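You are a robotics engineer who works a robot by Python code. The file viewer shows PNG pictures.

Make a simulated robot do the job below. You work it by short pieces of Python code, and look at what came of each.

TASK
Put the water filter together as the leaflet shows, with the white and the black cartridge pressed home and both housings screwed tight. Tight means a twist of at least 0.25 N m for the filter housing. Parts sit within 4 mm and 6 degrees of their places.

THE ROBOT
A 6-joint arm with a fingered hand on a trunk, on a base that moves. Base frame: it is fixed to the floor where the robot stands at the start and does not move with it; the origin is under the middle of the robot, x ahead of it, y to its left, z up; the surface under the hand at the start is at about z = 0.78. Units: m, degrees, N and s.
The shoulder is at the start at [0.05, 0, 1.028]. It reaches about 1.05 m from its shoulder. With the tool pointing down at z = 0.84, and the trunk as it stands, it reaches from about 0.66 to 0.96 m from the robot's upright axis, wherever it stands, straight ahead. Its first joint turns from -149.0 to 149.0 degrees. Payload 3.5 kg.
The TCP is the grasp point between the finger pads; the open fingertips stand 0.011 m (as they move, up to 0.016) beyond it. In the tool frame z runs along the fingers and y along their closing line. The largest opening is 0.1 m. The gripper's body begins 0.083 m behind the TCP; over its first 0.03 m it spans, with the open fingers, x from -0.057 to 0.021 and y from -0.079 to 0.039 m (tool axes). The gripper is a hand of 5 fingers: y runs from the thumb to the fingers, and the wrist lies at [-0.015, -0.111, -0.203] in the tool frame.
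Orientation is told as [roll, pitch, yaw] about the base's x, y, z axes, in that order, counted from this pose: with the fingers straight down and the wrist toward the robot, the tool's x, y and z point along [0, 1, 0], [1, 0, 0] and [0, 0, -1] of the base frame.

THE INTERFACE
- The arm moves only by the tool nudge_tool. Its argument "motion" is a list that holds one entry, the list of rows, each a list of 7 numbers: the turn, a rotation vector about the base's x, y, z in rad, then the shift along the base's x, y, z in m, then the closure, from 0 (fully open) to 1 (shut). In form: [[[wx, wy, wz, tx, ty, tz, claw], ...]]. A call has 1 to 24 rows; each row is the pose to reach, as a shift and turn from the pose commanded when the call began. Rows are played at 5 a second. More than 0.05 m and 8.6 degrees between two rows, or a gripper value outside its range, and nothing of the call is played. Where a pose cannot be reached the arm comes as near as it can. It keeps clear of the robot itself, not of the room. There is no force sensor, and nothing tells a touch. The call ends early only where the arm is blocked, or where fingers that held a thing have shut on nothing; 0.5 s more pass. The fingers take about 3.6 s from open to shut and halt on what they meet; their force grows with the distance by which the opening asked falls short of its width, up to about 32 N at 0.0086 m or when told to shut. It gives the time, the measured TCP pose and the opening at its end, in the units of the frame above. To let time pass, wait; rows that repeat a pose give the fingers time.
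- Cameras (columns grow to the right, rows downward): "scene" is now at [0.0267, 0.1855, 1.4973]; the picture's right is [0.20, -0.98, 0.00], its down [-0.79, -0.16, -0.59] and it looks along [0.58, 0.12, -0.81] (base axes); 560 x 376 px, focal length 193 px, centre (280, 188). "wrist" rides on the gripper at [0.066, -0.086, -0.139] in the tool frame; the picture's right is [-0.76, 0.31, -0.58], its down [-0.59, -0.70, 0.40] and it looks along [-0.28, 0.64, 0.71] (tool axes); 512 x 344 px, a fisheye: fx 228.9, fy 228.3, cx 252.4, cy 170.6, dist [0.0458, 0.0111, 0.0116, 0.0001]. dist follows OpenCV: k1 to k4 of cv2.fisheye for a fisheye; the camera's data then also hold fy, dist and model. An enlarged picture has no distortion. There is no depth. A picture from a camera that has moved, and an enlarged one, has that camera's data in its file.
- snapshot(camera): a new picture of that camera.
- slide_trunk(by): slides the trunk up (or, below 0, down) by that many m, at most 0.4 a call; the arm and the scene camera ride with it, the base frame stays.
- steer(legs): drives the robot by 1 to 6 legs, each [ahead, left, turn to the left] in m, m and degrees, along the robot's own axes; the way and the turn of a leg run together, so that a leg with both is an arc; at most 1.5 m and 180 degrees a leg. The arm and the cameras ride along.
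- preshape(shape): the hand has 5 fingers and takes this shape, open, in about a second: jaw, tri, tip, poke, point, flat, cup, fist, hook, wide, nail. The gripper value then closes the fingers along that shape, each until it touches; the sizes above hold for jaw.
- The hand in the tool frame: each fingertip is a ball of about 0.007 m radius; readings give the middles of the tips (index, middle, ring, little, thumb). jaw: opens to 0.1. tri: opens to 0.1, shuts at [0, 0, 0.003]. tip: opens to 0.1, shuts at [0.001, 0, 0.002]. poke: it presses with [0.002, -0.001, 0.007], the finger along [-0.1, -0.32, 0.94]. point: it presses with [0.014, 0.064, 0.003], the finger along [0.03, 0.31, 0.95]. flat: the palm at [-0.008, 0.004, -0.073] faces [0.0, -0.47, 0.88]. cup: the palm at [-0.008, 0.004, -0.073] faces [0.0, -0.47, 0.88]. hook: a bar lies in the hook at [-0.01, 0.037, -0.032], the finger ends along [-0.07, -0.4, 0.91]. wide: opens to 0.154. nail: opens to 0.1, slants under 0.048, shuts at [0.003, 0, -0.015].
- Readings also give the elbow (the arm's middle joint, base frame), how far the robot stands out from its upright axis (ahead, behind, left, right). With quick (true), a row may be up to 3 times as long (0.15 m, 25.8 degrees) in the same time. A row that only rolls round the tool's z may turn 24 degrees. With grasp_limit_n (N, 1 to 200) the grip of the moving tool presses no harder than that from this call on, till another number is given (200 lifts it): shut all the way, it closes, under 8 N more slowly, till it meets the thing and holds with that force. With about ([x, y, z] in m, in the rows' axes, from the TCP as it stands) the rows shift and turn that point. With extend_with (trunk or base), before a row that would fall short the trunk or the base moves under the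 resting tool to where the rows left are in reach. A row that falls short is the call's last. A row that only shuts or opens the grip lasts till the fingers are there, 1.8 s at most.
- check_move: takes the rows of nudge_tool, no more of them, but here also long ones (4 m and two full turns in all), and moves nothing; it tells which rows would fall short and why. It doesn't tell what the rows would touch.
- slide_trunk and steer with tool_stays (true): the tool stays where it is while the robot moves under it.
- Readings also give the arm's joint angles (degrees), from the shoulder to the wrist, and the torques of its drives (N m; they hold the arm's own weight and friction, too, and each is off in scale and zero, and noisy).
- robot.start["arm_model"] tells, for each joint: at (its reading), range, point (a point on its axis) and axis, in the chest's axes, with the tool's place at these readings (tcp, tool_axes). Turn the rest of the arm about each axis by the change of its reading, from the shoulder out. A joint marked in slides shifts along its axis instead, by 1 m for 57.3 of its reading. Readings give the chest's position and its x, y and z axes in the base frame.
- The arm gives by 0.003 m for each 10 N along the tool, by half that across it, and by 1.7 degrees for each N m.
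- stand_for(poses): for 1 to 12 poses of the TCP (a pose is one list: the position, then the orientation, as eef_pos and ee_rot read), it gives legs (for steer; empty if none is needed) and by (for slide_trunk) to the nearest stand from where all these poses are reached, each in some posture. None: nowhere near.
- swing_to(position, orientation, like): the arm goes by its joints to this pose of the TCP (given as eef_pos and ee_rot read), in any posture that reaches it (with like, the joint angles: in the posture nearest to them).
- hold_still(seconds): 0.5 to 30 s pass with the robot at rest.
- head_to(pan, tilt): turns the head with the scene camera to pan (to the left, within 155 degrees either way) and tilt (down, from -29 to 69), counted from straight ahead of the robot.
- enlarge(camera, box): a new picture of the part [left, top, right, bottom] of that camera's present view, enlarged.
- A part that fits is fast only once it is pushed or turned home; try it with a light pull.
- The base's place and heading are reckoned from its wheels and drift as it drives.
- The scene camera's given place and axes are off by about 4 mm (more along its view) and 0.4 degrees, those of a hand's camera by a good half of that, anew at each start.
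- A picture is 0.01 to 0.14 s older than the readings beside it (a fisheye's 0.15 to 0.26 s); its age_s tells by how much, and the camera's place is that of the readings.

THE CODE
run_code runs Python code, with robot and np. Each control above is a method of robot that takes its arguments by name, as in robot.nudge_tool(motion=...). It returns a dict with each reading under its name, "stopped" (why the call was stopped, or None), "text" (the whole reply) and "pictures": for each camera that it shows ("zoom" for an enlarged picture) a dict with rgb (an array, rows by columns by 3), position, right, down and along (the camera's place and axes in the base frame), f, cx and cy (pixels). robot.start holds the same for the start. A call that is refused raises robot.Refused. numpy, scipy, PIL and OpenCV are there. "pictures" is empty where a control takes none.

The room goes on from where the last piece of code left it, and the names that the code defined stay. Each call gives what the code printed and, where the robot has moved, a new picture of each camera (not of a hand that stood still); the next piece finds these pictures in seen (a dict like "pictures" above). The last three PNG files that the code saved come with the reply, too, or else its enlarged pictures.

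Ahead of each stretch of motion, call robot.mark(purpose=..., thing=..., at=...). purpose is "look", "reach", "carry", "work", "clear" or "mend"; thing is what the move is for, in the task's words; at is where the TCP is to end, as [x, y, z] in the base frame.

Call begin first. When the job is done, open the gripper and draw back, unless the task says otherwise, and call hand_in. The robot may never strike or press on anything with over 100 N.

Request:
begin()

```text
The code runs in /workdir/runs/start0.
clock: 0.0
eef_pos: [0.742, -0.0155, 1.1327]
ee_rot: [0.1, 0.0, 0.0]
gripper_width: 0.0998
shape: jaw
fingertips: [[0.0064, 0.0546, 0.0003], [-0.0103, 0.0571, 0.0035], [-0.0277, 0.0575, 0.0008], [-0.0429, 0.0525, -0.0202], [0.0002, -0.0582, 0.0032]]
joint angles: [3.1, 117.8, 0.0, 10.2, 1.9, -80.9, -2.7]
joint torques: [0.33, 16.79, -1.42, 14.39, -0.11, 0.82, 0.14]
elbow: [0.5421, -0.0282, 1.2873]
trunk travel left (down, up): [-0.523, 0.187]
robot x, y, heading: [-0.0013, 0.0, 0.3]
stands out: [0.813, 0.31, 0.31, 0.31]
chest position: [0.0, 0.0007, 1.0261]
chest axes: [[1.0, 0.0, 0.0005], [0.0, 1.0, -0.0006], [-0.0005, 0.0006, 1.0]]
head pan, tilt: [11.4, 53.9]
at 0 s; pictures: scene, wrist
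```

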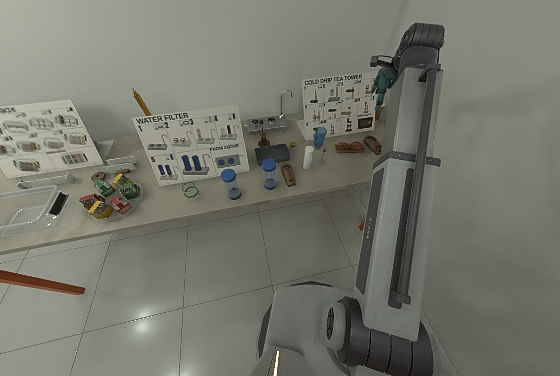

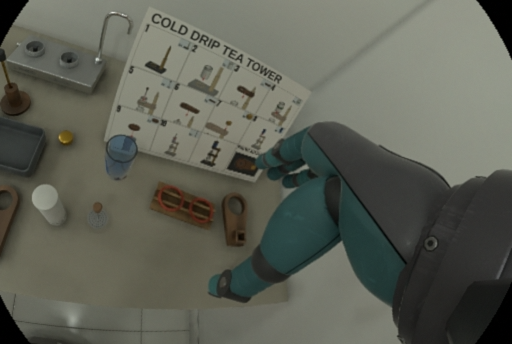

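```python
from PIL import Image
import json
print({k:v for k,v in robot.start.items() if k not in ('pictures','text')})
def enl(cam, box, name):
    r=robot.enlarge(camera=cam, box=box)
    p=r['pictures']['zoom']
    Image.fromarray(p['rgb']).save(name)
    print(name,p['rgb'].shape,{k:v for k,v in p.items() if k!='rgb'})
    return p
z1=enl('scene',[128,100,258,190],'z1.png')
z2=enl('scene',[170,80,350,210],'z2.png')
```

```text
{'stopped': None, 'clock': 0.0, 'eef_pos': [0.742, -0.0155, 1.1327], 'ee_rot': [0.1, 0.0, 0.0], 'gripper_width': 0.0998, 'shape': 'jaw', 'fingertips': [[0.0064, 0.0546, 0.0003], [-0.0103, 0.0571, 0.0035], [-0.0277, 0.0575, 0.0008], [-0.0429, 0.0525, -0.0202], [0.0002, -0.0582, 0.0032]], 'joint angles': [3.1, 117.8, 0.0, 10.2, 1.9, -80.9, -2.7], 'joint torques': [0.33, 16.79, -1.42, 14.39, -0.11, 0.82, 0.14], 'elbow': [0.5421, -0.0282, 1.2873], 'trunk travel left (down, up)': [-0.523, 0.187], 'robot x, y, heading': [-0.0013, 0.0, 0.3], 'stands out': [0.813, 0.31, 0.31, 0.31], 'chest position': [0.0, 0.0007, 1.0261], 'chest axes': [[1.0, 0.0, 0.0005], [0.0, 1.0, -0.0006], [-0.0005, 0.0006, 1.0]], 'head pan, tilt': [11.4, 53.9], 'arm_model': {'at': [3.06, 117.82, 0.0, 10.21, 1.86, -80.87, -2.74], 'range': [[-147.0, 147.0], [38.0, 138.0], [0.0, 0.0], [0.0, 19.0], [-164.0, 164.0], [-115.0, 115.0], [-172.0, 172.0]], 'point': [[0.0505, -0.0005, -0.1297], [0.0506, -0.0006, 0.0003], [0.3686, -0.0177, 0.1681], [0.5437, -0.0271, 0.2605], [0.5437, -0.0271, 0.2605], [0.632, -0.0319, 0.3071], [0.6711, -0.0319, 0.2552]], 'axis': [[-0.0005, 0.0006, -1.0], [-0.0534, -0.9986, -0.0006], [0.0, 0.0, 0.0], [0.8834, -0.0475, 0.4662], [0.8834, -0.0475, 0.4662], [-0.0383, -0.9988, -0.0293], [0.6014, 0.0004, -0.799]], 'slides': [False, False, False, True, False, False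, False], 'tcp': [0.7431, -0.0168, 0.1041], 'tool_axes': [[0.0001, 1.0, 0.0005], [1.0, -0.0001, -0.0006], [-0.0006, 0.0005, -1.0]]}}
z1.png (376, 560, 3) {'position': array([0.0267, 0.1855, 1.4973]), 'right': array([ 1.972e-01, -9.804e-01,  7.000e-04]), 'down': array([-0.7917, -0.1597, -0.5897]), 'along': array([ 0.5782,  0.1158, -0.8077]), 'f': 805.9, 'cx': 643.5, 'cy': 367.6, 'age_s': 0.049}
z2.png (376, 560, 3) {'position': array([0.0267, 0.1855, 1.4973]), 'right': array([ 1.972e-01, -9.804e-01,  7.000e-04]), 'down': array([-0.7917, -0.1597, -0.5897]), 'along': array([ 0.5782,  0.1158, -0.8077]), 'f': 558.0, 'cx': 337.8, 'cy': 312.4, 'age_s': 0.049}
at 0 s; pictures: z1.png, z2.png
```

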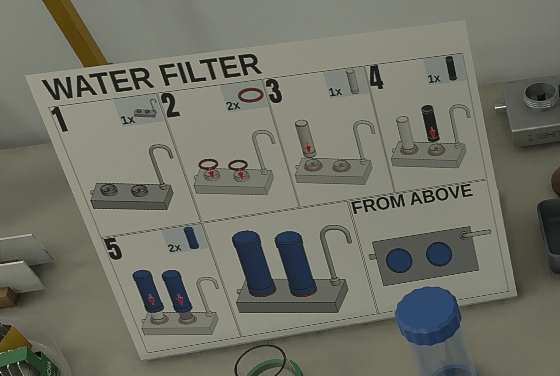

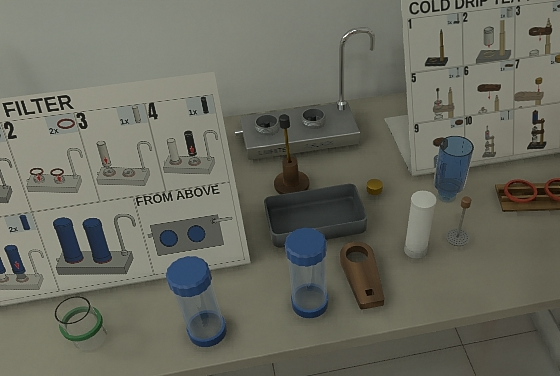

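```python
z1=enl('scene',[130,108,200,155],'z1.png')
z2=enl('scene',[180,105,250,152],'z2.png')
z3=enl('scene',[150,135,250,190],'z3.png')
```

```text
z1.png (376, 560, 3) {'position': array([0.0267, 0.1855, 1.4973]), 'right': array([ 1.972e-01, -9.804e-01,  7.000e-04]), 'down': array([-0.7917, -0.1597, -0.5897]), 'along': array([ 0.5782,  0.1158, -0.8077]), 'f': 1543.3, 'cx': 1200.0, 'cy': 640.0, 'age_s': 0.049}
z2.png (376, 560, 3) {'position': array([0.0267, 0.1855, 1.4973]), 'right': array([ 1.972e-01, -9.804e-01,  7.000e-04]), 'down': array([-0.7917, -0.1597, -0.5897]), 'along': array([ 0.5782,  0.1158, -0.8077]), 'f': 1543.3, 'cx': 800.0, 'cy': 664.0, 'age_s': 0.049}
z3.png (376, 560, 3) {'position': array([0.0267, 0.1855, 1.4973]), 'right': array([ 1.972e-01, -9.804e-01,  7.000e-04]), 'down': array([-0.7917, -0.1597, -0.5897]), 'along': array([ 0.5782,  0.1158, -0.8077]), 'f': 1080.3, 'cx': 728.0, 'cy': 330.8, 'age_s': 0.049}
at 0 s; pictures: z1.png, z2.png, z3.png
```

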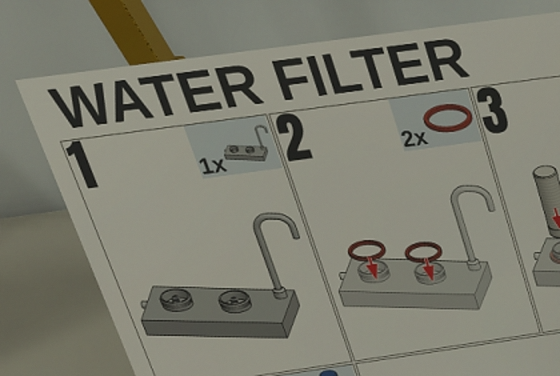

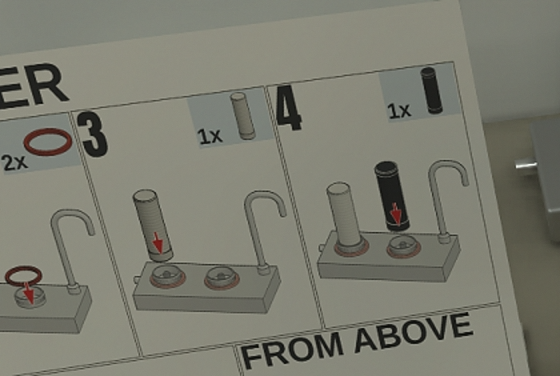

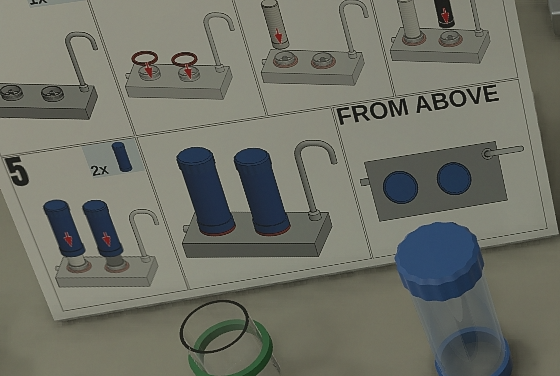

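```python
z1=enl('scene',[230,85,320,145],'z1.png')
z2=enl('scene',[295,120,385,180],'z2.png')
z3=enl('scene',[210,140,300,205],'z3.png')
```

```text
z1.png (376, 560, 3) {'position': array([0.0267, 0.1855, 1.4973]), 'right': array([ 1.972e-01, -9.804e-01,  7.000e-04]), 'down': array([-0.7917, -0.1597, -0.5897]), 'along': array([ 0.5782,  0.1158, -0.8077]), 'f': 1200.3, 'cx': 311.1, 'cy': 642.2, 'age_s': 0.049}
z2.png (376, 560, 3) {'position': array([0.0267, 0.1855, 1.4973]), 'right': array([ 1.972e-01, -9.804e-01,  7.000e-04]), 'down': array([-0.7917, -0.1597, -0.5897]), 'along': array([ 0.5782,  0.1158, -0.8077]), 'f': 1200.3, 'cx': -93.3, 'cy': 424.4, 'age_s': 0.049}
z3.png (376, 560, 3) {'position': array([0.0267, 0.1855, 1.4973]), 'right': array([ 1.972e-01, -9.804e-01,  7.000e-04]), 'down': array([-0.7917, -0.1597, -0.5897]), 'along': array([ 0.5782,  0.1158, -0.8077]), 'f': 1115.9, 'cx': 424.6, 'cy': 277.7, 'age_s': 0.049}
at 0 s; pictures: z1.png, z2.png, z3.png
```

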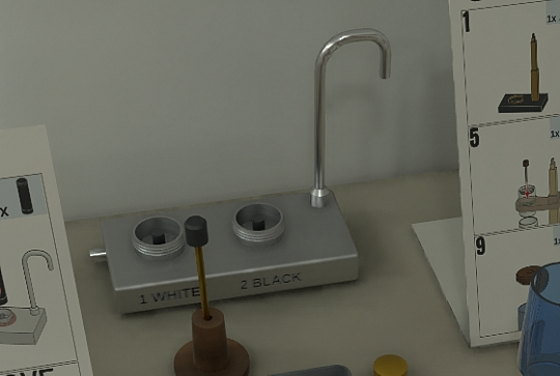

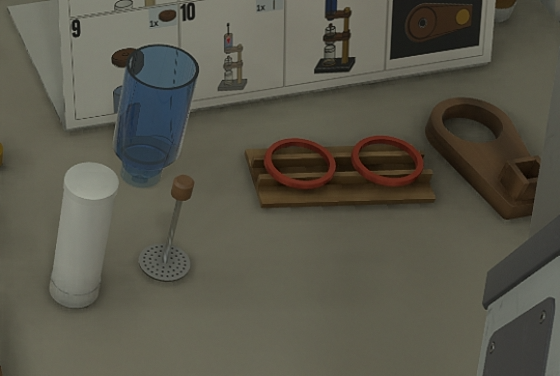

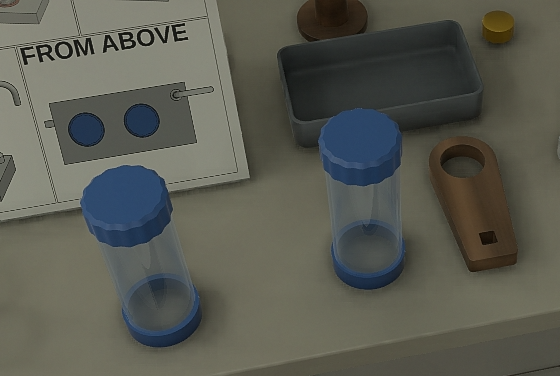

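```python
z1=enl('scene',[0,90,180,230],'z1.png')
z2=enl('scene',[70,135,190,225],'z2.png')
z3=enl('scene',[290,60,400,150],'z3.png')
```

```text
z1.png (376, 560, 3) {'position': array([0.0267, 0.1855, 1.4973]), 'right': array([ 1.972e-01, -9.804e-01,  7.000e-04]), 'down': array([-0.7917, -0.1597, -0.5897]), 'along': array([ 0.5782,  0.1158, -0.8077]), 'f': 518.1, 'cx': 752.0, 'cy': 263.2, 'age_s': 0.049}
z2.png (376, 560, 3) {'position': array([0.0267, 0.1855, 1.4973]), 'right': array([ 1.972e-01, -9.804e-01,  7.000e-04]), 'down': array([-0.7917, -0.1597, -0.5897]), 'along': array([ 0.5782,  0.1158, -0.8077]), 'f': 805.9, 'cx': 906.7, 'cy': 221.4, 'age_s': 0.049}
z3.png (376, 560, 3) {'position': array([0.0267, 0.1855, 1.4973]), 'right': array([ 1.972e-01, -9.804e-01,  7.000e-04]), 'down': array([-0.7917, -0.1597, -0.5897]), 'along': array([ 0.5782,  0.1158, -0.8077]), 'f': 805.9, 'cx': 8.4, 'cy': 534.8, 'age_s': 0.049}
at 0 s; pictures: z1.png, z2.png, z3.png
```

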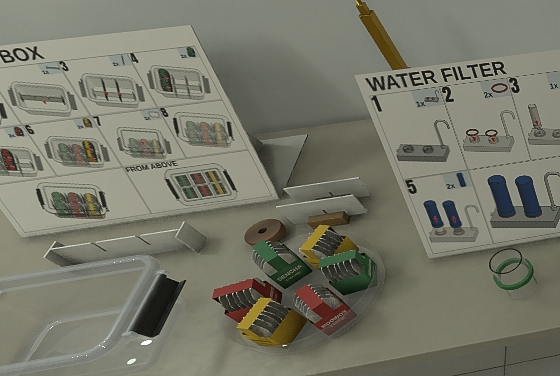

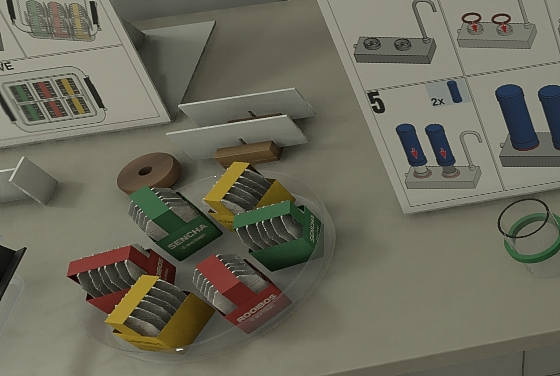

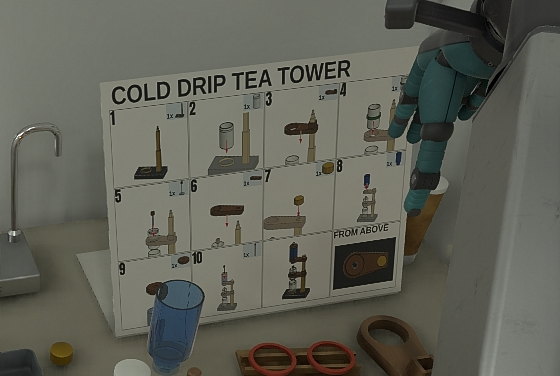

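```python
z1=enl('wrist',[0,0,200,160],'z1.png')
z2=enl('wrist',[120,130,330,310],'z2.png')
z3=enl('scene',[0,130,100,250],'z3.png')
```

```text
z1.png (512, 512, 3) {'position': array([0.6557, 0.0505, 1.2695]), 'right': array([ 0.3053, -0.7564,  0.5784]), 'down': array([-0.703 , -0.5887, -0.3988]), 'along': array([ 0.6422, -0.2849, -0.7116]), 'f': 244.1, 'cx': 523.4, 'cy': 523.4, 'age_s': 0.188}
z2.png (512, 512, 3) {'position': array([0.6557, 0.0505, 1.2695]), 'right': array([ 0.3053, -0.7564,  0.5784]), 'down': array([-0.703 , -0.5887, -0.3988]), 'along': array([ 0.6422, -0.2849, -0.7116]), 'f': 458.6, 'cx': 331.2, 'cy': 126.4, 'age_s': 0.188}
z3.png (376, 560, 3) {'position': array([0.0267, 0.1855, 1.4973]), 'right': array([ 1.972e-01, -9.804e-01,  7.000e-04]), 'down': array([-0.7917, -0.1597, -0.5897]), 'along': array([ 0.5782,  0.1158, -0.8077]), 'f': 604.4, 'cx': 877.3, 'cy': 181.7, 'age_s': 0.049}
at 0 s; pictures: z1.png, z2.png, z3.png
```

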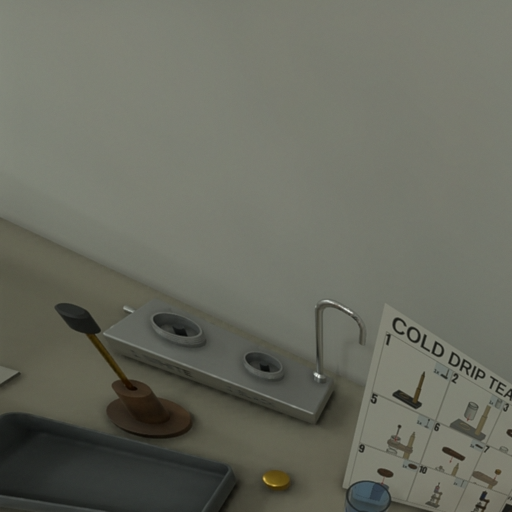

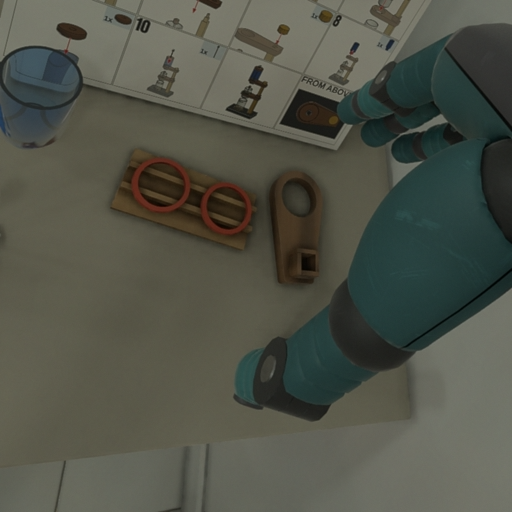

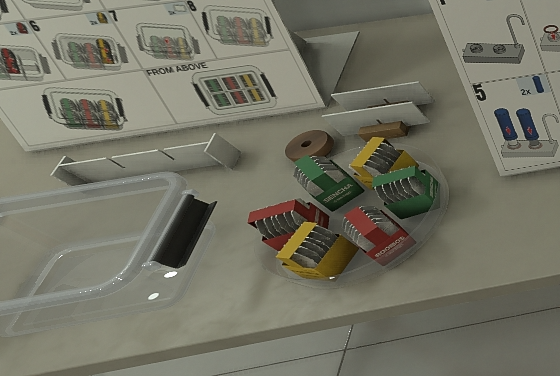

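```python
S0=robot.start['pictures']
import pickle
# keep zooms of the first view for triangulation
Z0={}
for n,b in dict(base=[230,85,320,145],right=[295,120,385,180],hous=[210,140,300,205],sock=[240,105,294,141],rings=[325,132,379,168]).items():
    Z0[n]=robot.enlarge(camera='scene',box=b)['pictures']['zoom']
Z0['wr']=robot.enlarge(camera='wrist',box=[130,160,230,250])['pictures']['zoom']
Z0['wl']=robot.enlarge(camera='wrist',box=[0,100,160,260])['pictures']['zoom']
Z0['wb']=robot.enlarge(camera='wrist',box=[0,10,140,130])['pictures']['zoom']
robot.mark(purpose='look',thing='black cartridge',at=[0.742,-0.0155,1.1327])
r=robot.head_to(pan=55,tilt=38)
print(r['text'])
```

```text
clock: 1.5
eef_pos: [0.7416, -0.0158, 1.1328]
ee_rot: [0.0, -0.1, 0.0]
gripper_width: 0.0998
shape: jaw
fingertips: [[0.0064, 0.0546, 0.0003], [-0.0103, 0.0571, 0.0035], [-0.0277, 0.0575, 0.0008], [-0.0429, 0.0525, -0.0202], [0.0002, -0.0582, 0.0032]]
joint angles: [3.1, 117.8, 0.0, 10.2, 1.8, -80.9, -2.8]
joint torques: [0.25, 17.73, -1.63, 14.21, -0.17, 0.75, 0.14]
elbow: [0.5436, -0.0285, 1.2868]
trunk travel left (down, up): [-0.523, 0.187]
robot x, y, heading: [-0.0013, 0.0, 0.3]
stands out: [0.812, 0.31, 0.313, 0.31]
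chest position: [0.0, 0.0007, 1.0261]
chest axes: [[1.0, 0.0, 0.0005], [0.0, 1.0, -0.0006], [-0.0005, 0.0006, 1.0]]
head pan, tilt: [55.1, 37.9]
at 2 s; pictures: scene, wrist, 021_zoom.png, 022_zoom.png, 023_zoom.png
```

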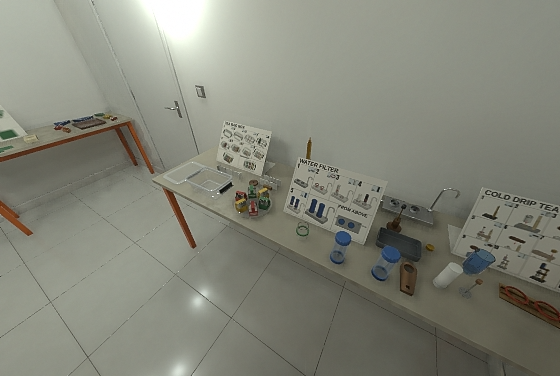

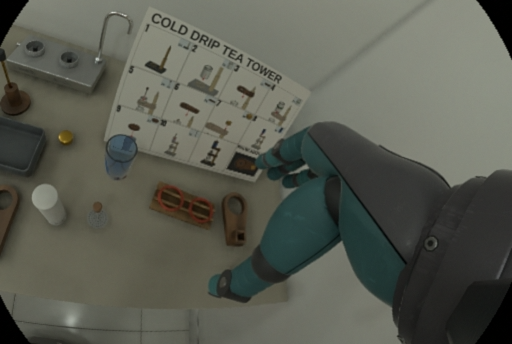

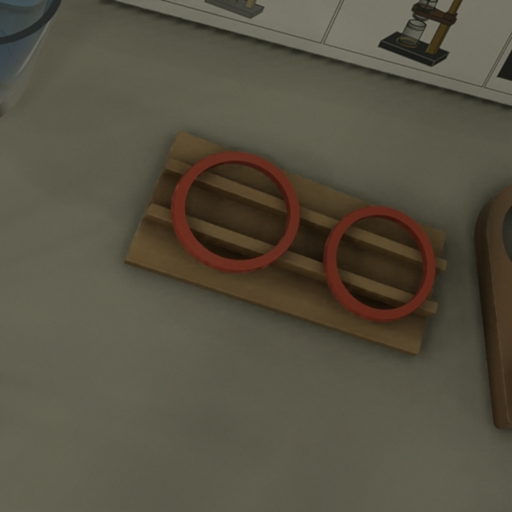

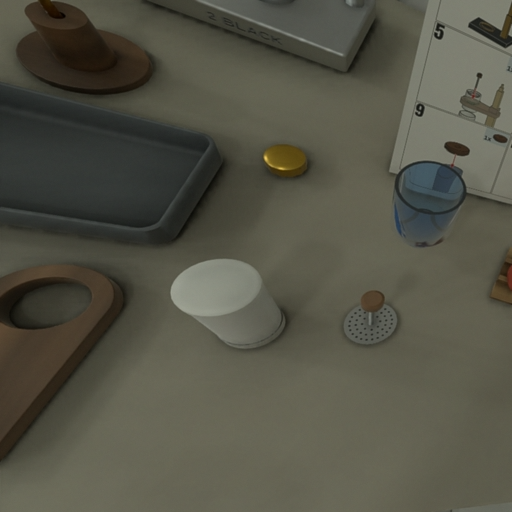

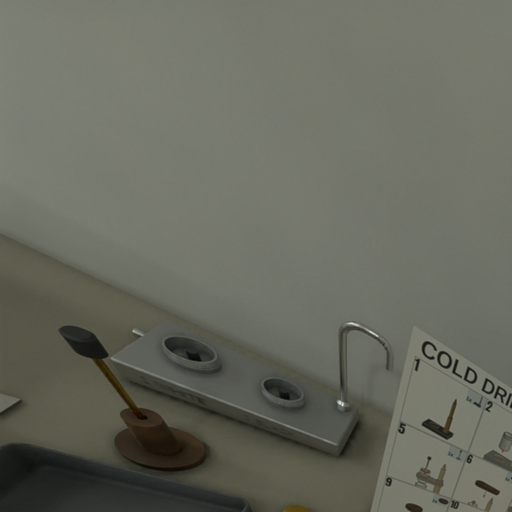

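```python
z1=enl('scene',[145,110,305,225],'z1.png')
z2=enl('scene',[0,90,140,180],'z2.png')
z3=enl('scene',[275,130,475,300],'z3.png')
```

```text
z1.png (376, 560, 3) {'position': array([0.0042, 0.2426, 1.5198]), 'right': array([ 8.199e-01, -5.725e-01,  8.000e-04]), 'down': array([-0.3514, -0.5044, -0.7887]), 'along': array([ 0.4519,  0.6464, -0.6147]), 'f': 630.7, 'cx': 459.8, 'cy': 255.0, 'age_s': 0.02}
z2.png (376, 560, 3) {'position': array([0.0042, 0.2426, 1.5198]), 'right': array([ 8.199e-01, -5.725e-01,  8.000e-04]), 'down': array([-0.3514, -0.5044, -0.7887]), 'along': array([ 0.4519,  0.6464, -0.6147]), 'f': 771.6, 'cx': 1120.0, 'cy': 400.0, 'age_s': 0.02}
z3.png (376, 560, 3) {'position': array([0.0042, 0.2426, 1.5198]), 'right': array([ 8.199e-01, -5.725e-01,  8.000e-04]), 'down': array([-0.3514, -0.5044, -0.7887]), 'along': array([ 0.4519,  0.6464, -0.6147]), 'f': 426.7, 'cx': 69.9, 'cy': 128.3, 'age_s': 0.02}
at 2 s; pictures: z1.png, z2.png, z3.png
```

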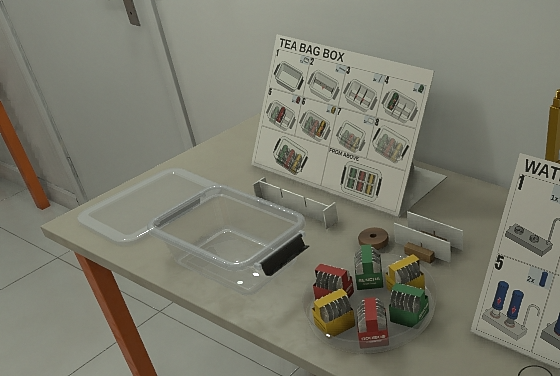

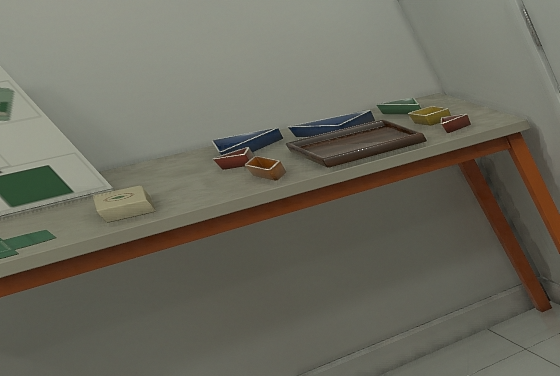

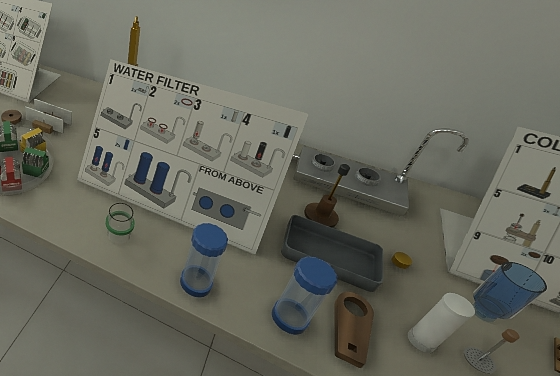

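```python
import cv2
from scipy.spatial.transform import Rotation as Rot
from scipy.optimize import least_squares
np.set_printoptions(precision=4,suppress=True,linewidth=160)
def ray(p,u,v):
    if 'dist' in p and p.get('dist') is not None:
        K=np.array([[p['f'],0,p['cx']],[0,p.get('fy',p['f']),p['cy']],[0,0,1]],float)
        x,y=cv2.fisheye.undistortPoints(np.array([[[u,v]]],float),K,np.array(p['dist'],float))[0,0]
    else:
        x,y=(u-p['cx'])/p['f'],(v-p['cy'])/p['f']
    d=x*np.array(p['right'])+y*np.array(p['down'])+np.array(p['along'])
    return np.array(p['position'],float),d/np.linalg.norm(d)
def onz(p,u,v,z):
    o,d=ray(p,u,v); return o+d*(z-o[2])/d[2]
def proj(p,X):
    X=np.atleast_2d(X)-np.array(p['position'])
    c=np.stack([X@np.array(p['right']),X@np.array(p['down']),X@np.array(p['along'])],1)
    if 'dist' in p and p.get('dist') is not None:
        r=np.hypot(c[:,0],c[:,1]); th=np.arctan2(r,c[:,2]); k=p['dist']
        td=th*(1+k[0]*th**2+k[1]*th**4+k[2]*th**6+k[3]*th**8)
        return np.stack([p['cx']+p['f']*td*c[:,0]/r,p['cy']+p.get('fy',p['f'])*td*c[:,1]/r],1)
    return np.stack([p['cx']+p['f']*c[:,0]/c[:,2],p['cy']+p['f']*c[:,1]/c[:,2]],1)
def tri(obs):
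    A=np.zeros((3,3));b=np.zeros(3);rs=[ray(*o) for o in obs]
    for o,d in rs:
        M=np.eye(3)-np.outer(d,d);A+=M;b+=M@o
    X=np.linalg.solve(A,b)
    return X,[round(float(np.linalg.norm(np.cross(X-o,d))),4) for o,d in rs]
print({k:v for k,v in S0['wrist'].items() if k!='rgb'})
print('ringL',tri([(Z0['right'],300,163),(Z0['wr'],235,211)]))
print('ringR',tri([(Z0['right'],387,160),(Z0['wr'],379,263)]))
print('white top',tri([(Z0['right'],91,180),(Z0['wl'],217,286)]))
print('sieve',tri([(Z0['right'],164,262),(Z0['wl'],370,323)]))
print('sieve top',tri([(Z0['right'],183,183),(Z0['wl'],372,299)]))
print('blue top',tri([(Z0['right'],162,67),(Z0['wl'],430,187)]))
print('gold',tri([(Z0['hous'],498,21),(Z0['wl'],285,157)]))
print('sock1',tri([(Z0['base'],157,231),(Z0['wb'],190,350)]))
print('sock2',tri([(Z0['base'],258,218),(Z0['wb'],282,390)]))
print('tap foot',tri([(Z0['base'],319,192),(Z0['wb'],343,403)]))
print('tap end',tri([(Z0['base'],386,77),(Z0['wb'],389,368)]))
print('stick top',tri([(Z0['base'],196,222),(Z0['wb'],78,335)]))
print('stick foot',tri([(Z0['base'],208,316),(Z0['wb'],141,416)]))
print('board corner',tri([(Z0['right'],262,205),(Z0['wr'],126,261)]))
s=S0['scene']
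for n,(u,v) in dict(edgeL=(0,251),edgeM=(200,213),edgeR=(370,180),backL=(110,139),backR=(300,114),leafL=(160,186),leafR=(250,171),coldL=(306,140),coldR=(374,130),h1=(235,195),h2=(270,184),green=(192,196)).items():
    print(n,onz(s,u,v,0.78))
```

```text
{'position': array([0.6557, 0.0505, 1.2695]), 'right': array([ 0.3053, -0.7564,  0.5784]), 'down': array([-0.703 , -0.5887, -0.3988]), 'along': array([ 0.6422, -0.2849, -0.7116]), 'f': 228.9, 'cx': 252.4, 'cy': 170.6, 'fy': 228.3, 'dist': array([0.0458, 0.0111, 0.0116, 0.0001]), 'model': 'fisheye', 'age_s': 0.188}
ringL (array([0.8674, 0.0111, 0.7974]), [0.0016, 0.0016])
ringR (array([ 0.8858, -0.0625,  0.7973]), [0.0014, 0.0014])
white top (array([0.7001, 0.1843, 0.8963]), [0.0009, 0.0009])
sieve (array([0.7435, 0.1149, 0.7808]), [0.0011, 0.0011])
sieve top (array([0.7444, 0.1153, 0.8661]), [0.0011, 0.0011])
blue top (array([0.8449, 0.1434, 0.8939]), [0.0012, 0.0012])
gold (array([0.8349, 0.2782, 0.7956]), [0.0009, 0.0009])
sock1 (array([0.9408, 0.5144, 0.8257]), [0.0003, 0.0003])
sock2 (array([0.9775, 0.4272, 0.827 ]), [0.0006, 0.0006])
tap foot (array([1.0373, 0.381 , 0.8218]), [0.0008, 0.0008])
tap end (array([1.0624, 0.3258, 0.9295]), [0.002, 0.002])
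stick top (array([0.8198, 0.4375, 0.9273]), [0.0001, 0.0001])
stick foot (array([0.8219, 0.4352, 0.835 ]), [0.0008, 0.0008])
board corner (array([0.8266, 0.0377, 0.7812]), [0.0009, 0.0009])
edgeL [0.0506 1.2505 0.78  ]
edgeM [0.3461 0.5924 0.78  ]
edgeR [ 0.6708 -0.1214  0.78  ]
backL [0.6863 1.297  0.78  ]
backR [1.14   0.2785 0.78  ]
leafL [0.4414 0.836  0.78  ]
leafR [0.6125 0.4535 0.78  ]
coldL [0.8969 0.2109 0.78  ]
coldR [ 1.0654 -0.1719  0.78  ]
h1 [0.4622 0.4785 0.78  ]
h2 [0.5536 0.3387 0.78  ]
green [0.4191 0.6649 0.78  ]
at 2 s; pictures: none, as the robot has not moved
```

```python
Z1={}
Z1['rings']=enl('scene',[490,275,560,322],'z1.png')
Z1['sock']=enl('scene',[378,190,438,230],'z2.png')
Z1['hous']=robot.enlarge(camera='scene',box=[320,225,410,285])['pictures']['zoom']
Z1['white']=robot.enlarge(camera='scene',box=[420,245,510,305])['pictures']['zoom']
Z1['leaf']=robot.enlarge(camera='scene',box=[275,130,400,250])['pictures']['zoom']
Z1['wr']=enl('wrist',[148,170,220,242],'z3.png')
S1=dict(seen)
```

```text
z1.png (376, 560, 3) {'position': array([0.0042, 0.2426, 1.5198]), 'right': array([ 0.8199, -0.5725,  0.0008]), 'down': array([-0.3514, -0.5044, -0.7887]), 'along': array([ 0.4519,  0.6464, -0.6147]), 'f': 1543.3, 'cx': -1680.0, 'cy': -696.0, 'age_s': 0.02}
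z2.png (376, 560, 3) {'position': array([0.0042, 0.2426, 1.5198]), 'right': array([ 0.8199, -0.5725,  0.0008]), 'down': array([-0.3514, -0.5044, -0.7887]), 'along': array([ 0.4519,  0.6464, -0.6147]), 'f': 1800.5, 'cx': -914.7, 'cy': -17.3, 'age_s': 0.02}
z3.png (512, 512, 3) {'position': array([0.6552, 0.0503, 1.2695]), 'right': array([ 0.305 , -0.756 ,  0.5791]), 'down': array([-0.7028, -0.589 , -0.3988]), 'along': array([ 0.6426, -0.2853, -0.711 ]), 'f': 1432.5, 'cx': 715.9, 'cy': 12.2, 'age_s': 0.192}
at 2 s; pictures: z1.png, z2.png, z3.png
```

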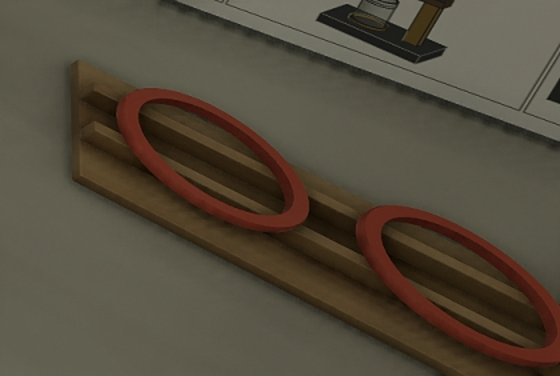

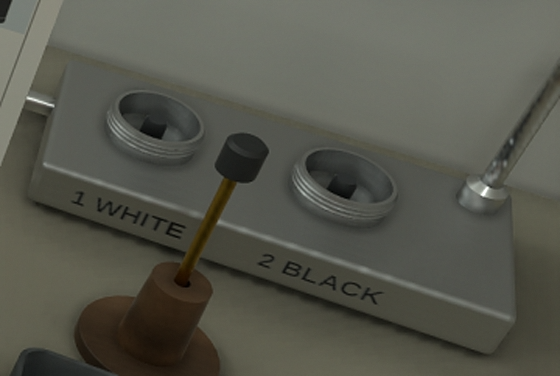

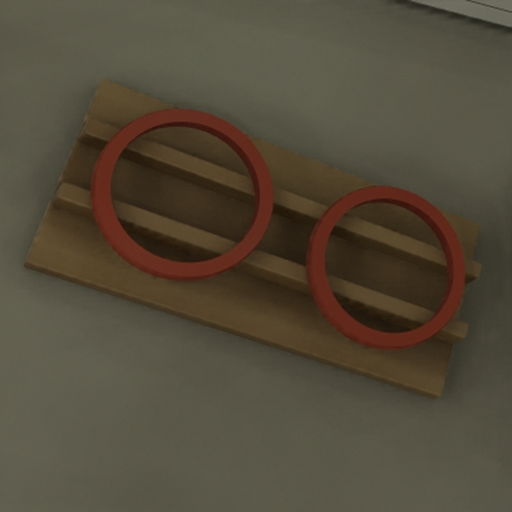

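```python
from scipy import ndimage as ndi
def redmask(p,up=4):
    im=cv2.resize(p['rgb'].astype(np.float32),None,fx=up,fy=up,interpolation=cv2.INTER_CUBIC)
    im=cv2.GaussianBlur(im,(0,0),up*0.5)
    return (im[...,0]>2.0*im[...,1])&(im[...,0]>35)
def contours(m,up=4,minlen=100):
    cs,h=cv2.findContours(m.astype(np.uint8),cv2.RETR_CCOMP,cv2.CHAIN_APPROX_NONE)
    return [((c[:,0,:]+0.5)/up-0.5+0.5,hh[3]>=0) for c,hh in zip(cs,h[0]) if len(c)>minlen*up]
def rays(p,uv):
    x=(uv[:,0]-p['cx'])/p['f'];y=(uv[:,1]-p['cy'])/p['f']
    d=np.outer(x,p['right'])+np.outer(y,p['down'])+np.array(p['along'])
    return np.array(p['position'],float),d/np.linalg.norm(d,axis=1)[:,None]
def ring_res(p,uv,inner,c,R,r,h):
    o,d=rays(p,uv)
    A=(o+d*((c[2]+h/2-o[2])/d[:,2])[:,None])[:,:2]-c[:2]
    B=(o+d*((c[2]-h/2-o[2])/d[:,2])[:,None])[:,:2]-c[:2]
    if inner: return np.maximum(np.linalg.norm(A,axis=1),np.linalg.norm(B,axis=1))-r
    t=np.clip(-(A*(B-A)).sum(1)/((B-A)**2).sum(1),0,1)
    return np.linalg.norm(A+t[:,None]*(B-A),axis=1)-R
def ring_obs(p,c0):
    out=[]
    for uv,inner in contours(redmask(p)):
        m=onz(p,*uv.mean(0),c0[2])
        if np.linalg.norm(m-c0)<0.02:
            H,W=p['rgb'].shape[:2]
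            uv=uv[(uv[:,0]>2)&(uv[:,0]<W-2)&(uv[:,1]>2)&(uv[:,1]<H-2)]
            out.append((p,uv[::8],inner))
    return out
for c0 in ([0.8674,0.0111,0.7974],[0.8858,-0.0625,0.7973]):
    c0=np.array(c0)
    for ps in ([Z0['right'],Z0['wr']],[Z1['rings'],Z1['wr']]):
        ob=[ring_obs(p,c0) for p in ps]
        def f(x):
            return np.concatenate([ring_res(p,uv,i,x[:3]+(np.array([0.2,1,0])*x[6] if k==0 else 0),*x[3:6]) for k,o in enumerate(ob) for p,uv,i in o])
        s=least_squares(f,np.r_[c0,0.031,0.026,0.005,0],loss='soft_l1',f_scale=0.0003)
        print([len(o) for o in ob],s.x,np.std(s.fun))
for n,uv in dict(a=(25,264),b=(440,392),c=(478,228),d=(103,79)).items(): print(n,onz(Z1['wr'],*uv,0.784))
for n,uv in dict(a=(60,192),b=(465,329),c=(87,127),d=(480,268)).items(): print('rail',n,onz(Z1['wr'],*uv,0.794))

AM=robot.start['arm_model']
R0=np.array([[0,1,0],[1,0,0],[0,0,-1.]]).T
def Rtool(rpy): return Rot.from_euler('xyz',rpy,degrees=True).as_matrix()@R0
def rpy_of(R): return Rot.from_matrix(R@R0.T).as_euler('xyz',degrees=True)
def fk(q):
    T=np.eye(4);pts=[];axs=[]
    for i in range(7):
        a=np.array(AM['axis'][i]);p=np.array(AM['point'][i]);d=q[i]-AM['at'][i]
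        pts.append(T[:3,:3]@p+T[:3,3]);axs.append(T[:3,:3]@a)
        M=np.eye(4)
        if AM['slides'][i]: M[:3,3]=a*d/57.3
        elif np.linalg.norm(a)>0:
            M[:3,:3]=Rot.from_rotvec(a/np.linalg.norm(a)*np.radians(d)).as_matrix();M[:3,3]=p-M[:3,:3]@p
        T=T@M
    return T[:3,:3]@np.array(AM['tcp'])+T[:3,3],T[:3,:3]@np.array(AM['tool_axes']).T,np.array(pts),np.array(axs)
print(fk(r['joint angles'])[:2])
```

```text
[2, 2] [ 0.8694  0.0115  0.7952  0.0294  0.0248  0.0037 -0.0023] 0.0005339847885917047
[2, 2] [0.8665 0.0121 0.8016 0.0291 0.0247 0.0045 0.002 ] 0.00028131965595396864
[2, 2] [ 0.8875 -0.0623  0.7954  0.0295  0.0247  0.0037 -0.0022] 0.0005204269332941374
[2, 2] [ 0.8843 -0.0605  0.8021  0.029   0.0247  0.0047  0.0015] 0.0002935819785599616
a [0.8255 0.0392 0.784 ]
b [ 0.8631 -0.1044  0.784 ]
c [ 0.9273 -0.0888  0.784 ]
d [0.8933 0.0556 0.784 ]
rail a [0.8474 0.0442 0.794 ]
rail b [ 0.8842 -0.0992  0.794 ]
rail c [0.8709 0.05   0.794 ]
rail d [ 0.9082 -0.0938  0.794 ]
(array([ 0.7428, -0.0175,  0.1037]), array([[ 0.0004,  1.    , -0.0015],
       [ 1.    , -0.0004, -0.001 ],
       [-0.001 , -0.0015, -1.    ]]))
at 2 s; pictures: none, as the robot has not moved
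```

```python
from scipy.spatial.transform import Slerp
ST={'r':r,'claw':0.0}
LOG=[]
def upd(r,show=True):
    ST['r']=r; LOG.append({k:v for k,v in r.items() if k not in('pictures','text')})
    if show: print('t',r['clock'],'pos',r['eef_pos'],'rot',r['ee_rot'],'w',r['gripper_width'],'stop',r['stopped'],'\n  q',r['joint angles'],'tau',r['joint torques'],'base',r['robot x, y, heading'],'chest',r['chest position'])
    return r
def cur(): return np.array(ST['r']['eef_pos']),Rtool(ST['r']['ee_rot'])
def plan(wps,step=0.035,astep=6.5,blend=0.04,start=None,minrows=2):
    # wps: list of (pos,R or None,claw or None); rounded corners, eased ends
    p0,Rs=cur() if start is None else start
    P=[p0];Q=[Rs];C=[ST['claw']]
    for p,R,c in wps:
        P.append(np.array(p,float));Q.append(Q[-1] if R is None else R);C.append(C[-1] if c is None else c)
    L=[0]
    for i in range(1,len(P)):
        L.append(L[-1]+max(np.linalg.norm(P[i]-P[i-1])/step,np.degrees(Rot.from_matrix(Q[i]@Q[i-1].T).magnitude())/astep,abs(C[i]-C[i-1])/0.055,1e-4))
    N=600;s=np.linspace(0,L[-1],N)
    rv=(Slerp(L,Rot.from_matrix(np.array(Q)))(np.clip(s,0,L[-1]))*Rot.from_matrix(Rs).inv()).as_rotvec()
    D=np.column_stack([rv]+[np.interp(s,L,np.array(P)[:,k])-p0[k] for k in range(3)]+[np.interp(s,L,C)])
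    if len(wps)>1 and blend>0:
        w=min(N-2,max(1,int(blend/step/L[-1]*N)))
        E=np.vstack([2*D[0]-D[w:0:-1],D,2*D[-1]-D[-2:-w-2:-1]])
        D=ndi.uniform_filter1d(E,2*w+1,axis=0)[w:-w]
    n=max(minrows,int(np.ceil(L[-1]+1.4)))
    v=np.minimum(1,np.minimum((np.arange(n)+1)/2.3,(n-np.arange(n))/2.3))
    t=np.cumsum(v)/v.sum()*L[-1]
    rows=np.column_stack([np.interp(t,s,D[:,k]) for k in range(7)])
    rows[:,6]=np.clip(rows[:,6],0,1)
    return rows
def play(rows,show=True,**kw):
    rows=np.array(rows,float)
    while len(rows):
        k=len(rows) if len(rows)<=24 else min(24,(len(rows)+1)//2)
        ch=rows[:k]
        r=robot.nudge_tool(motion=[np.round(ch,6).tolist()],**kw);ST['claw']=float(ch[-1,6]);upd(r,show)
        if r['stopped']: print(r['text']);return r
        rows=rows[k:].copy()
        if len(rows):
            rows[:,3:6]-=ch[-1,3:6];rows[:,:3]=(Rot.from_rotvec(rows[:,:3])*Rot.from_rotvec(ch[-1,:3]).inv()).as_rotvec()
    return r
def go(wps,step=0.035,astep=6.5,blend=0.04,minrows=2,**kw): return play(plan(wps,step,astep,blend,minrows=minrows),**kw)
def chk(wps,**k):
    rows=plan(wps,**k)
    if len(rows)>24: rows=rows[np.linspace(0,len(rows)-1,24).astype(int)]
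    print(robot.check_move(motion=[rows.tolist()])['text'])
def zoom_at(cam,X,half,name=None,pics=None):
    p=(pics or {}).get(cam) or robot.snapshot(camera=cam)['pictures'][cam]
    u,v=proj(p,X)[0];H,W=p['rgb'].shape[:2]
    hx=half;hy=half*(376/560 if cam=='scene' else 1)
    b=[int(max(0,u-hx)),int(max(0,v-hy)),int(min(W,u+hx)),int(min(H,v+hy))]
    z=robot.enlarge(camera=cam,box=b)['pictures']['zoom'];z['tcp']=cur()
    if name: Image.fromarray(z['rgb']).save(name)
    return z
hover=[0.868,0.0115,0.875]
robot.mark(purpose='reach',thing='first seal ring',at=[0.868,0.0115,0.804])
upd(robot.head_to(pan=-5,tilt=42))
r=upd(robot.preshape(shape='tri'));print(r['fingertips'])
chk([(hover,Rtool([0,0,14.4]),0.26)])
```

```text
t 3.2 pos [0.7416, -0.0158, 1.1328] rot [0.0, -0.1, 0.0] w 0.0998 stop None 
  q [3.1, 117.8, 0.0, 10.2, 1.8, -80.9, -2.8] tau [0.43, 17.78, -1.99, 14.03, -0.13, 0.82, 0.2] base [-0.0013, 0.0, 0.3] chest [0.0, 0.0007, 1.0261]
t 4.1 pos [0.7416, -0.0158, 1.1328] rot [0.0, -0.1, 0.0] w 0.0996 stop None 
  q [3.1, 117.8, 0.0, 10.2, 1.8, -80.9, -2.8] tau [0.18, 17.42, -1.78, 14.41, -0.15, 0.7, -0.01] base [-0.0013, 0.0, 0.3] chest [0.0, 0.0007, 1.0261]
[[0.0084, 0.0556, 0.0], [-0.0089, 0.057, 0.0042], [-0.0255, -0.0164, -0.0376], [-0.0359, -0.0133, -0.0397], [0.0002, -0.0582, 0.0032]]
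every row is in reach
fingertips at the last pose, as now bent (base frame): [[0.92, 0.034, 0.874], [0.926, 0.017, 0.87], [0.86, -0.017, 0.911], [0.865, -0.027, 0.914], [0.813, -0.003, 0.871]]
at 4 s; pictures: scene, wrist
```

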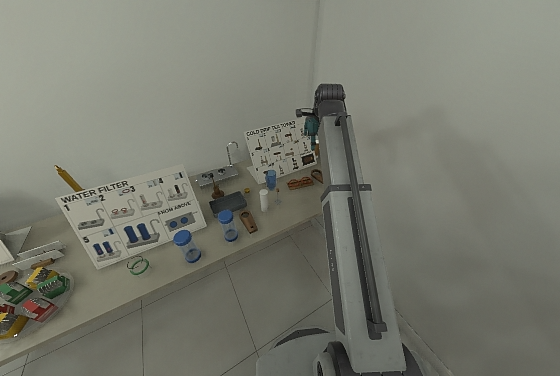

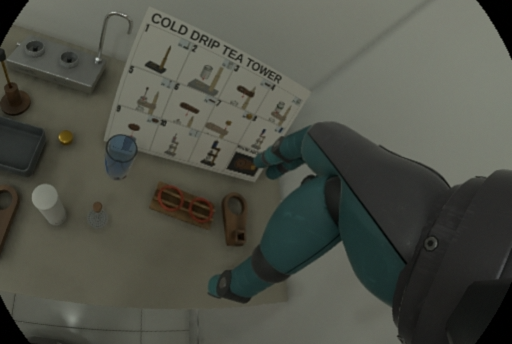

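```python
ringL=np.array([0.868,0.0115,0.797]);ringR=np.array([0.886,-0.062,0.797])
Z2={}
Z2['srings']=zoom_at('scene',(ringL+ringR)/2,30,pics=seen)
r=go([(hover,Rtool([0,0,14.4]),0.26)]);print(r['fingertips'])
Z2['wr']=zoom_at('wrist',(ringL+ringR)/2,85,'z1.png')
Z2['s']=zoom_at('scene',ringL+[0,0,0.04],45,'z2.png')
```

```text
t 6.7 pos [0.8689, 0.0122, 0.8736] rot [0.1, 0.0, 14.4] w 0.0726 stop None 
  q [2.5, 93.9, 0.0, 13.6, 11.9, -58.7, -19.9] tau [-0.08, 20.52, -0.97, 3.04, 0.01, 0.61, 0.08] base [-0.0013, 0.0, 0.3] chest [0.0003, 0.0007, 1.0261]
[[0.0078, 0.0436, 0.0026], [-0.0087, 0.0438, 0.0041], [-0.0232, -0.0173, -0.0401], [-0.033, -0.0162, -0.0476], [-0.0002, -0.0436, 0.0035]]
at 7 s; pictures: scene, wrist, z1.png, z2.png
```

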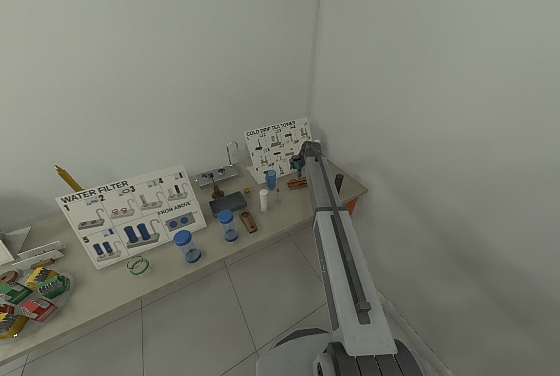

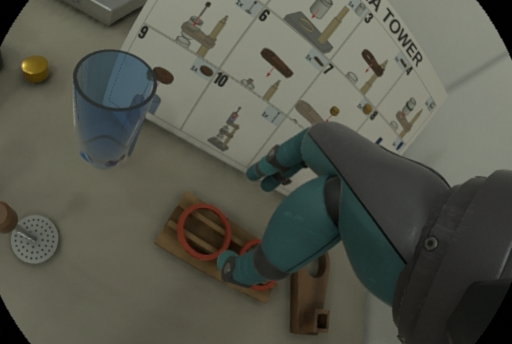

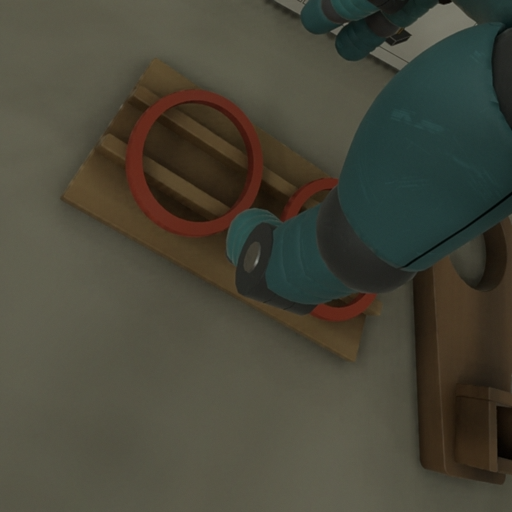

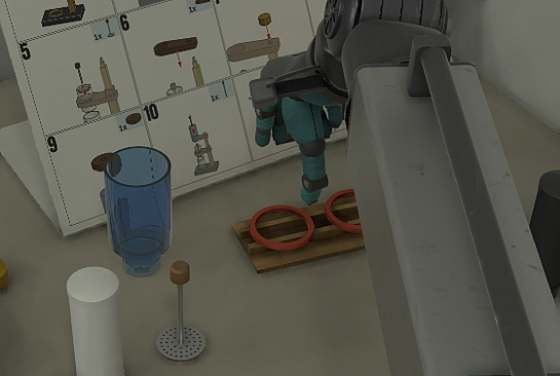

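```python
Z2['black']=enl('scene',[300,150,385,207],'z1.png')
S2=dict(seen)
def fit_ring(ps,c0,fix=None):
    ob=[ring_obs(p,c0) for p in ps]
    def f(x):
        g=fix if fix is not None else x[3:6]
        return np.concatenate([ring_res(p,uv,i,x[:3],*g) for o in ob for p,uv,i in o])
    s=least_squares(f,np.r_[c0,0.0293,0.0247,0.0045] if fix is None else c0,loss='cauchy',f_scale=0.0003,x_scale=0.001)
    print([len(o) for o in ob],s.x,np.median(abs(s.fun)))
    return s.x
fit_ring([Z1['wr'],Z2['wr']],ringL)
fit_ring([Z0['wr'],Z2['wr']],ringL)
fit_ring([Z0['wr'],Z1['wr'],Z2['wr'],Z2['s'],Z1['rings'],Z0['right']],ringL)
print('corner',tri([(Z1['wr'],25,264),(Z2['wr'],61,197)]),tri([(Z1['wr'],440,392),(Z2['wr'],355,360)]))
def tips():
    p,R=cur();return p+np.array(ST['r']['fingertips'])@R.T
def draw(p,pts=(),circs=(),name='z.png',up=2,lines=()):
    im=cv2.resize(p['rgb'],None,fx=up,fy=up,interpolation=cv2.INTER_CUBIC)
    im=np.clip(im.astype(float)*1.6,0,255).astype(np.uint8).copy()
    P=lambda X:(proj(p,X)*up-0.5)
    for X in pts:
        u,v=P(X)[0];cv2.drawMarker(im,(int(round(u)),int(round(v))),(255,255,0),cv2.MARKER_CROSS,9,1)
    for c in circs:
        n=np.array(c[2] if len(c)>2 else [0,0,1.]);n=n/np.linalg.norm(n);a=np.cross(n,[0.3,1,0.1]);a/=np.linalg.norm(a);b=np.cross(n,a)
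        t=np.linspace(0,2*np.pi,72,endpoint=False);X=np.array(c[0])+c[1]*(np.outer(np.cos(t),a)+np.outer(np.sin(t),b))
        for u,v in P(X):
            if abs(u)<1e4 and abs(v)<1e4: cv2.circle(im,(int(round(u)),int(round(v))),1,(0,255,0),-1)
    for A,B in lines:
        cv2.line(im,tuple(np.round(P(A)[0]).astype(int).tolist()),tuple(np.round(P(B)[0]).astype(int).tolist()),(255,0,255),1)
    Image.fromarray(im).save(name)
z=Z2['tips']=zoom_at('wrist',cur()[0]+[-0.01,0,0],70)
T=tips()[[0,1,4]]
draw(z,T,[(t,0.007,t-z['position']) for t in T],'z2.png')
```

```text
z1.png (376, 560, 3) {'position': array([0.0387, 0.1635, 1.5136]), 'right': array([-0.0873, -0.9962,  0.0005]), 'down': array([-0.6676,  0.0581, -0.7423]), 'along': array([ 0.7394, -0.0651, -0.6701]), 'f': 1270.9, 'cx': -131.8, 'cy': 250.6, 'age_s': 0.034}
[2, 2] [0.8747 0.0107 0.7835 0.0303 0.0254 0.0033] 0.00021578945204519737
[2, 2] [ 0.8769  0.0106  0.7815  0.0313  0.0262 -0.0036] 0.0002664039022418456
[2, 2, 2, 2, 2, 2] [0.8668 0.0121 0.801  0.0291 0.0246 0.0038] 0.0006440339372883359
corner (array([0.8331, 0.0393, 0.7617]), [0.0006, 0.0006]) (array([ 0.8659, -0.1062,  0.7786]), [0.0004, 0.0004])
at 7 s; pictures: z1.png, z2.png
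```

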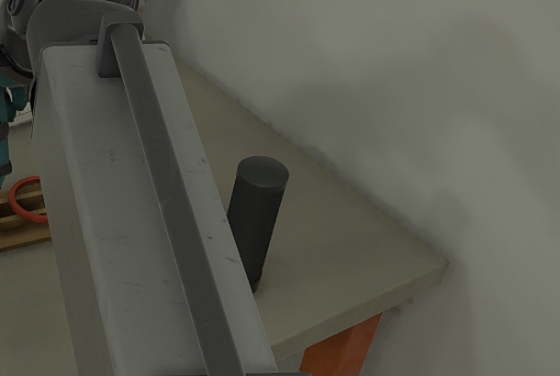

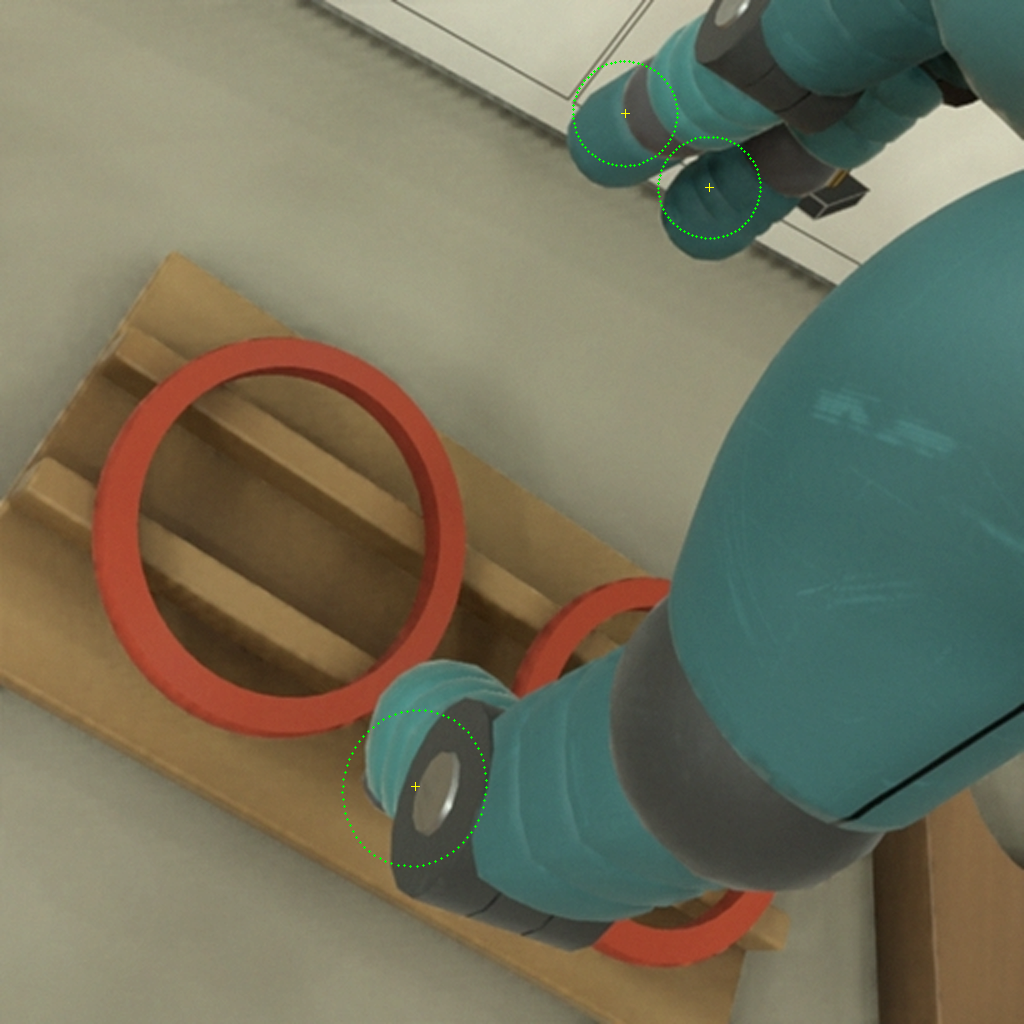

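```python
for p in (Z0['wr'],Z1['wr'],Z2['wr'],Z2['tips'],Z2['s'],Z2['srings'],Z1['rings'],Z0['right'],Z0['rings']):
    ob=ring_obs(p,ringL)
    f=lambda x:np.concatenate([ring_res(p,uv,i,np.r_[x[:2],0.795],*x[2:5]) for p,uv,i in ob])
    s=least_squares(f,np.r_[ringL[:2],0.0293,0.0247,0.0045],loss='cauchy',f_scale=0.0002,x_scale=0.001)
    print(np.round(s.x*1000,2),'mean R',round(500*(s.x[2]+s.x[3]),2),'res',round(1000*np.median(abs(s.fun)),3))
Z2['wl']=enl('wrist',[0,30,180,280],'z1.png')
Z2['wleaf']=enl('wrist',[120,0,330,190],'z2.png')
Z2['sth']=z=zoom_at('scene',ringL+[-0.02,0,0.05],22)
T=tips()[[0,1,4]]
draw(z,T,[(t,0.007,t-z['position']) for t in T],'z3.png')
```

```text
[869.41  11.45  29.58  24.78   2.62] mean R 27.18 res 0.13
[869.46  11.59  29.62  24.78   2.97] mean R 27.2 res 0.081
[870.73  13.3   29.5   24.74  -3.26] mean R 27.12 res 0.102
[870.71  13.35  29.5   24.81   3.58] mean R 27.15 res 0.079
[867.72   8.    29.47  24.63   3.09] mean R 27.05 res 0.367
[867.91   8.17  29.42  24.85   3.86] mean R 27.14 res 0.26
[874.89  12.06  29.7   24.82   4.07] mean R 27.26 res 0.187
[869.     9.15  29.29  25.     3.72] mean R 27.15 res 0.331
[869.22   9.16  29.49  24.88   3.97] mean R 27.19 res 0.262
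z1.png (512, 512, 3) {'position': array([0.77  , 0.0543, 1.0115]), 'right': array([ 0.4863, -0.657 ,  0.5759]), 'down': array([-0.5344, -0.7452, -0.3988]), 'along': array([ 0.6912, -0.1138, -0.7136]), 'f': 174.8, 'cx': 374.7, 'cy': 374.7, 'age_s': 0.207}
z2.png (512, 512, 3) {'position': array([0.77  , 0.0543, 1.0115]), 'right': array([ 0.4863, -0.657 ,  0.5759]), 'down': array([-0.5344, -0.7452, -0.3988]), 'along': array([ 0.6912, -0.1138, -0.7136]), 'f': 430.4, 'cx': 331.5, 'cy': 449.9, 'age_s': 0.207}
at 7 s; pictures: z1.png, z2.png, z3.png
```

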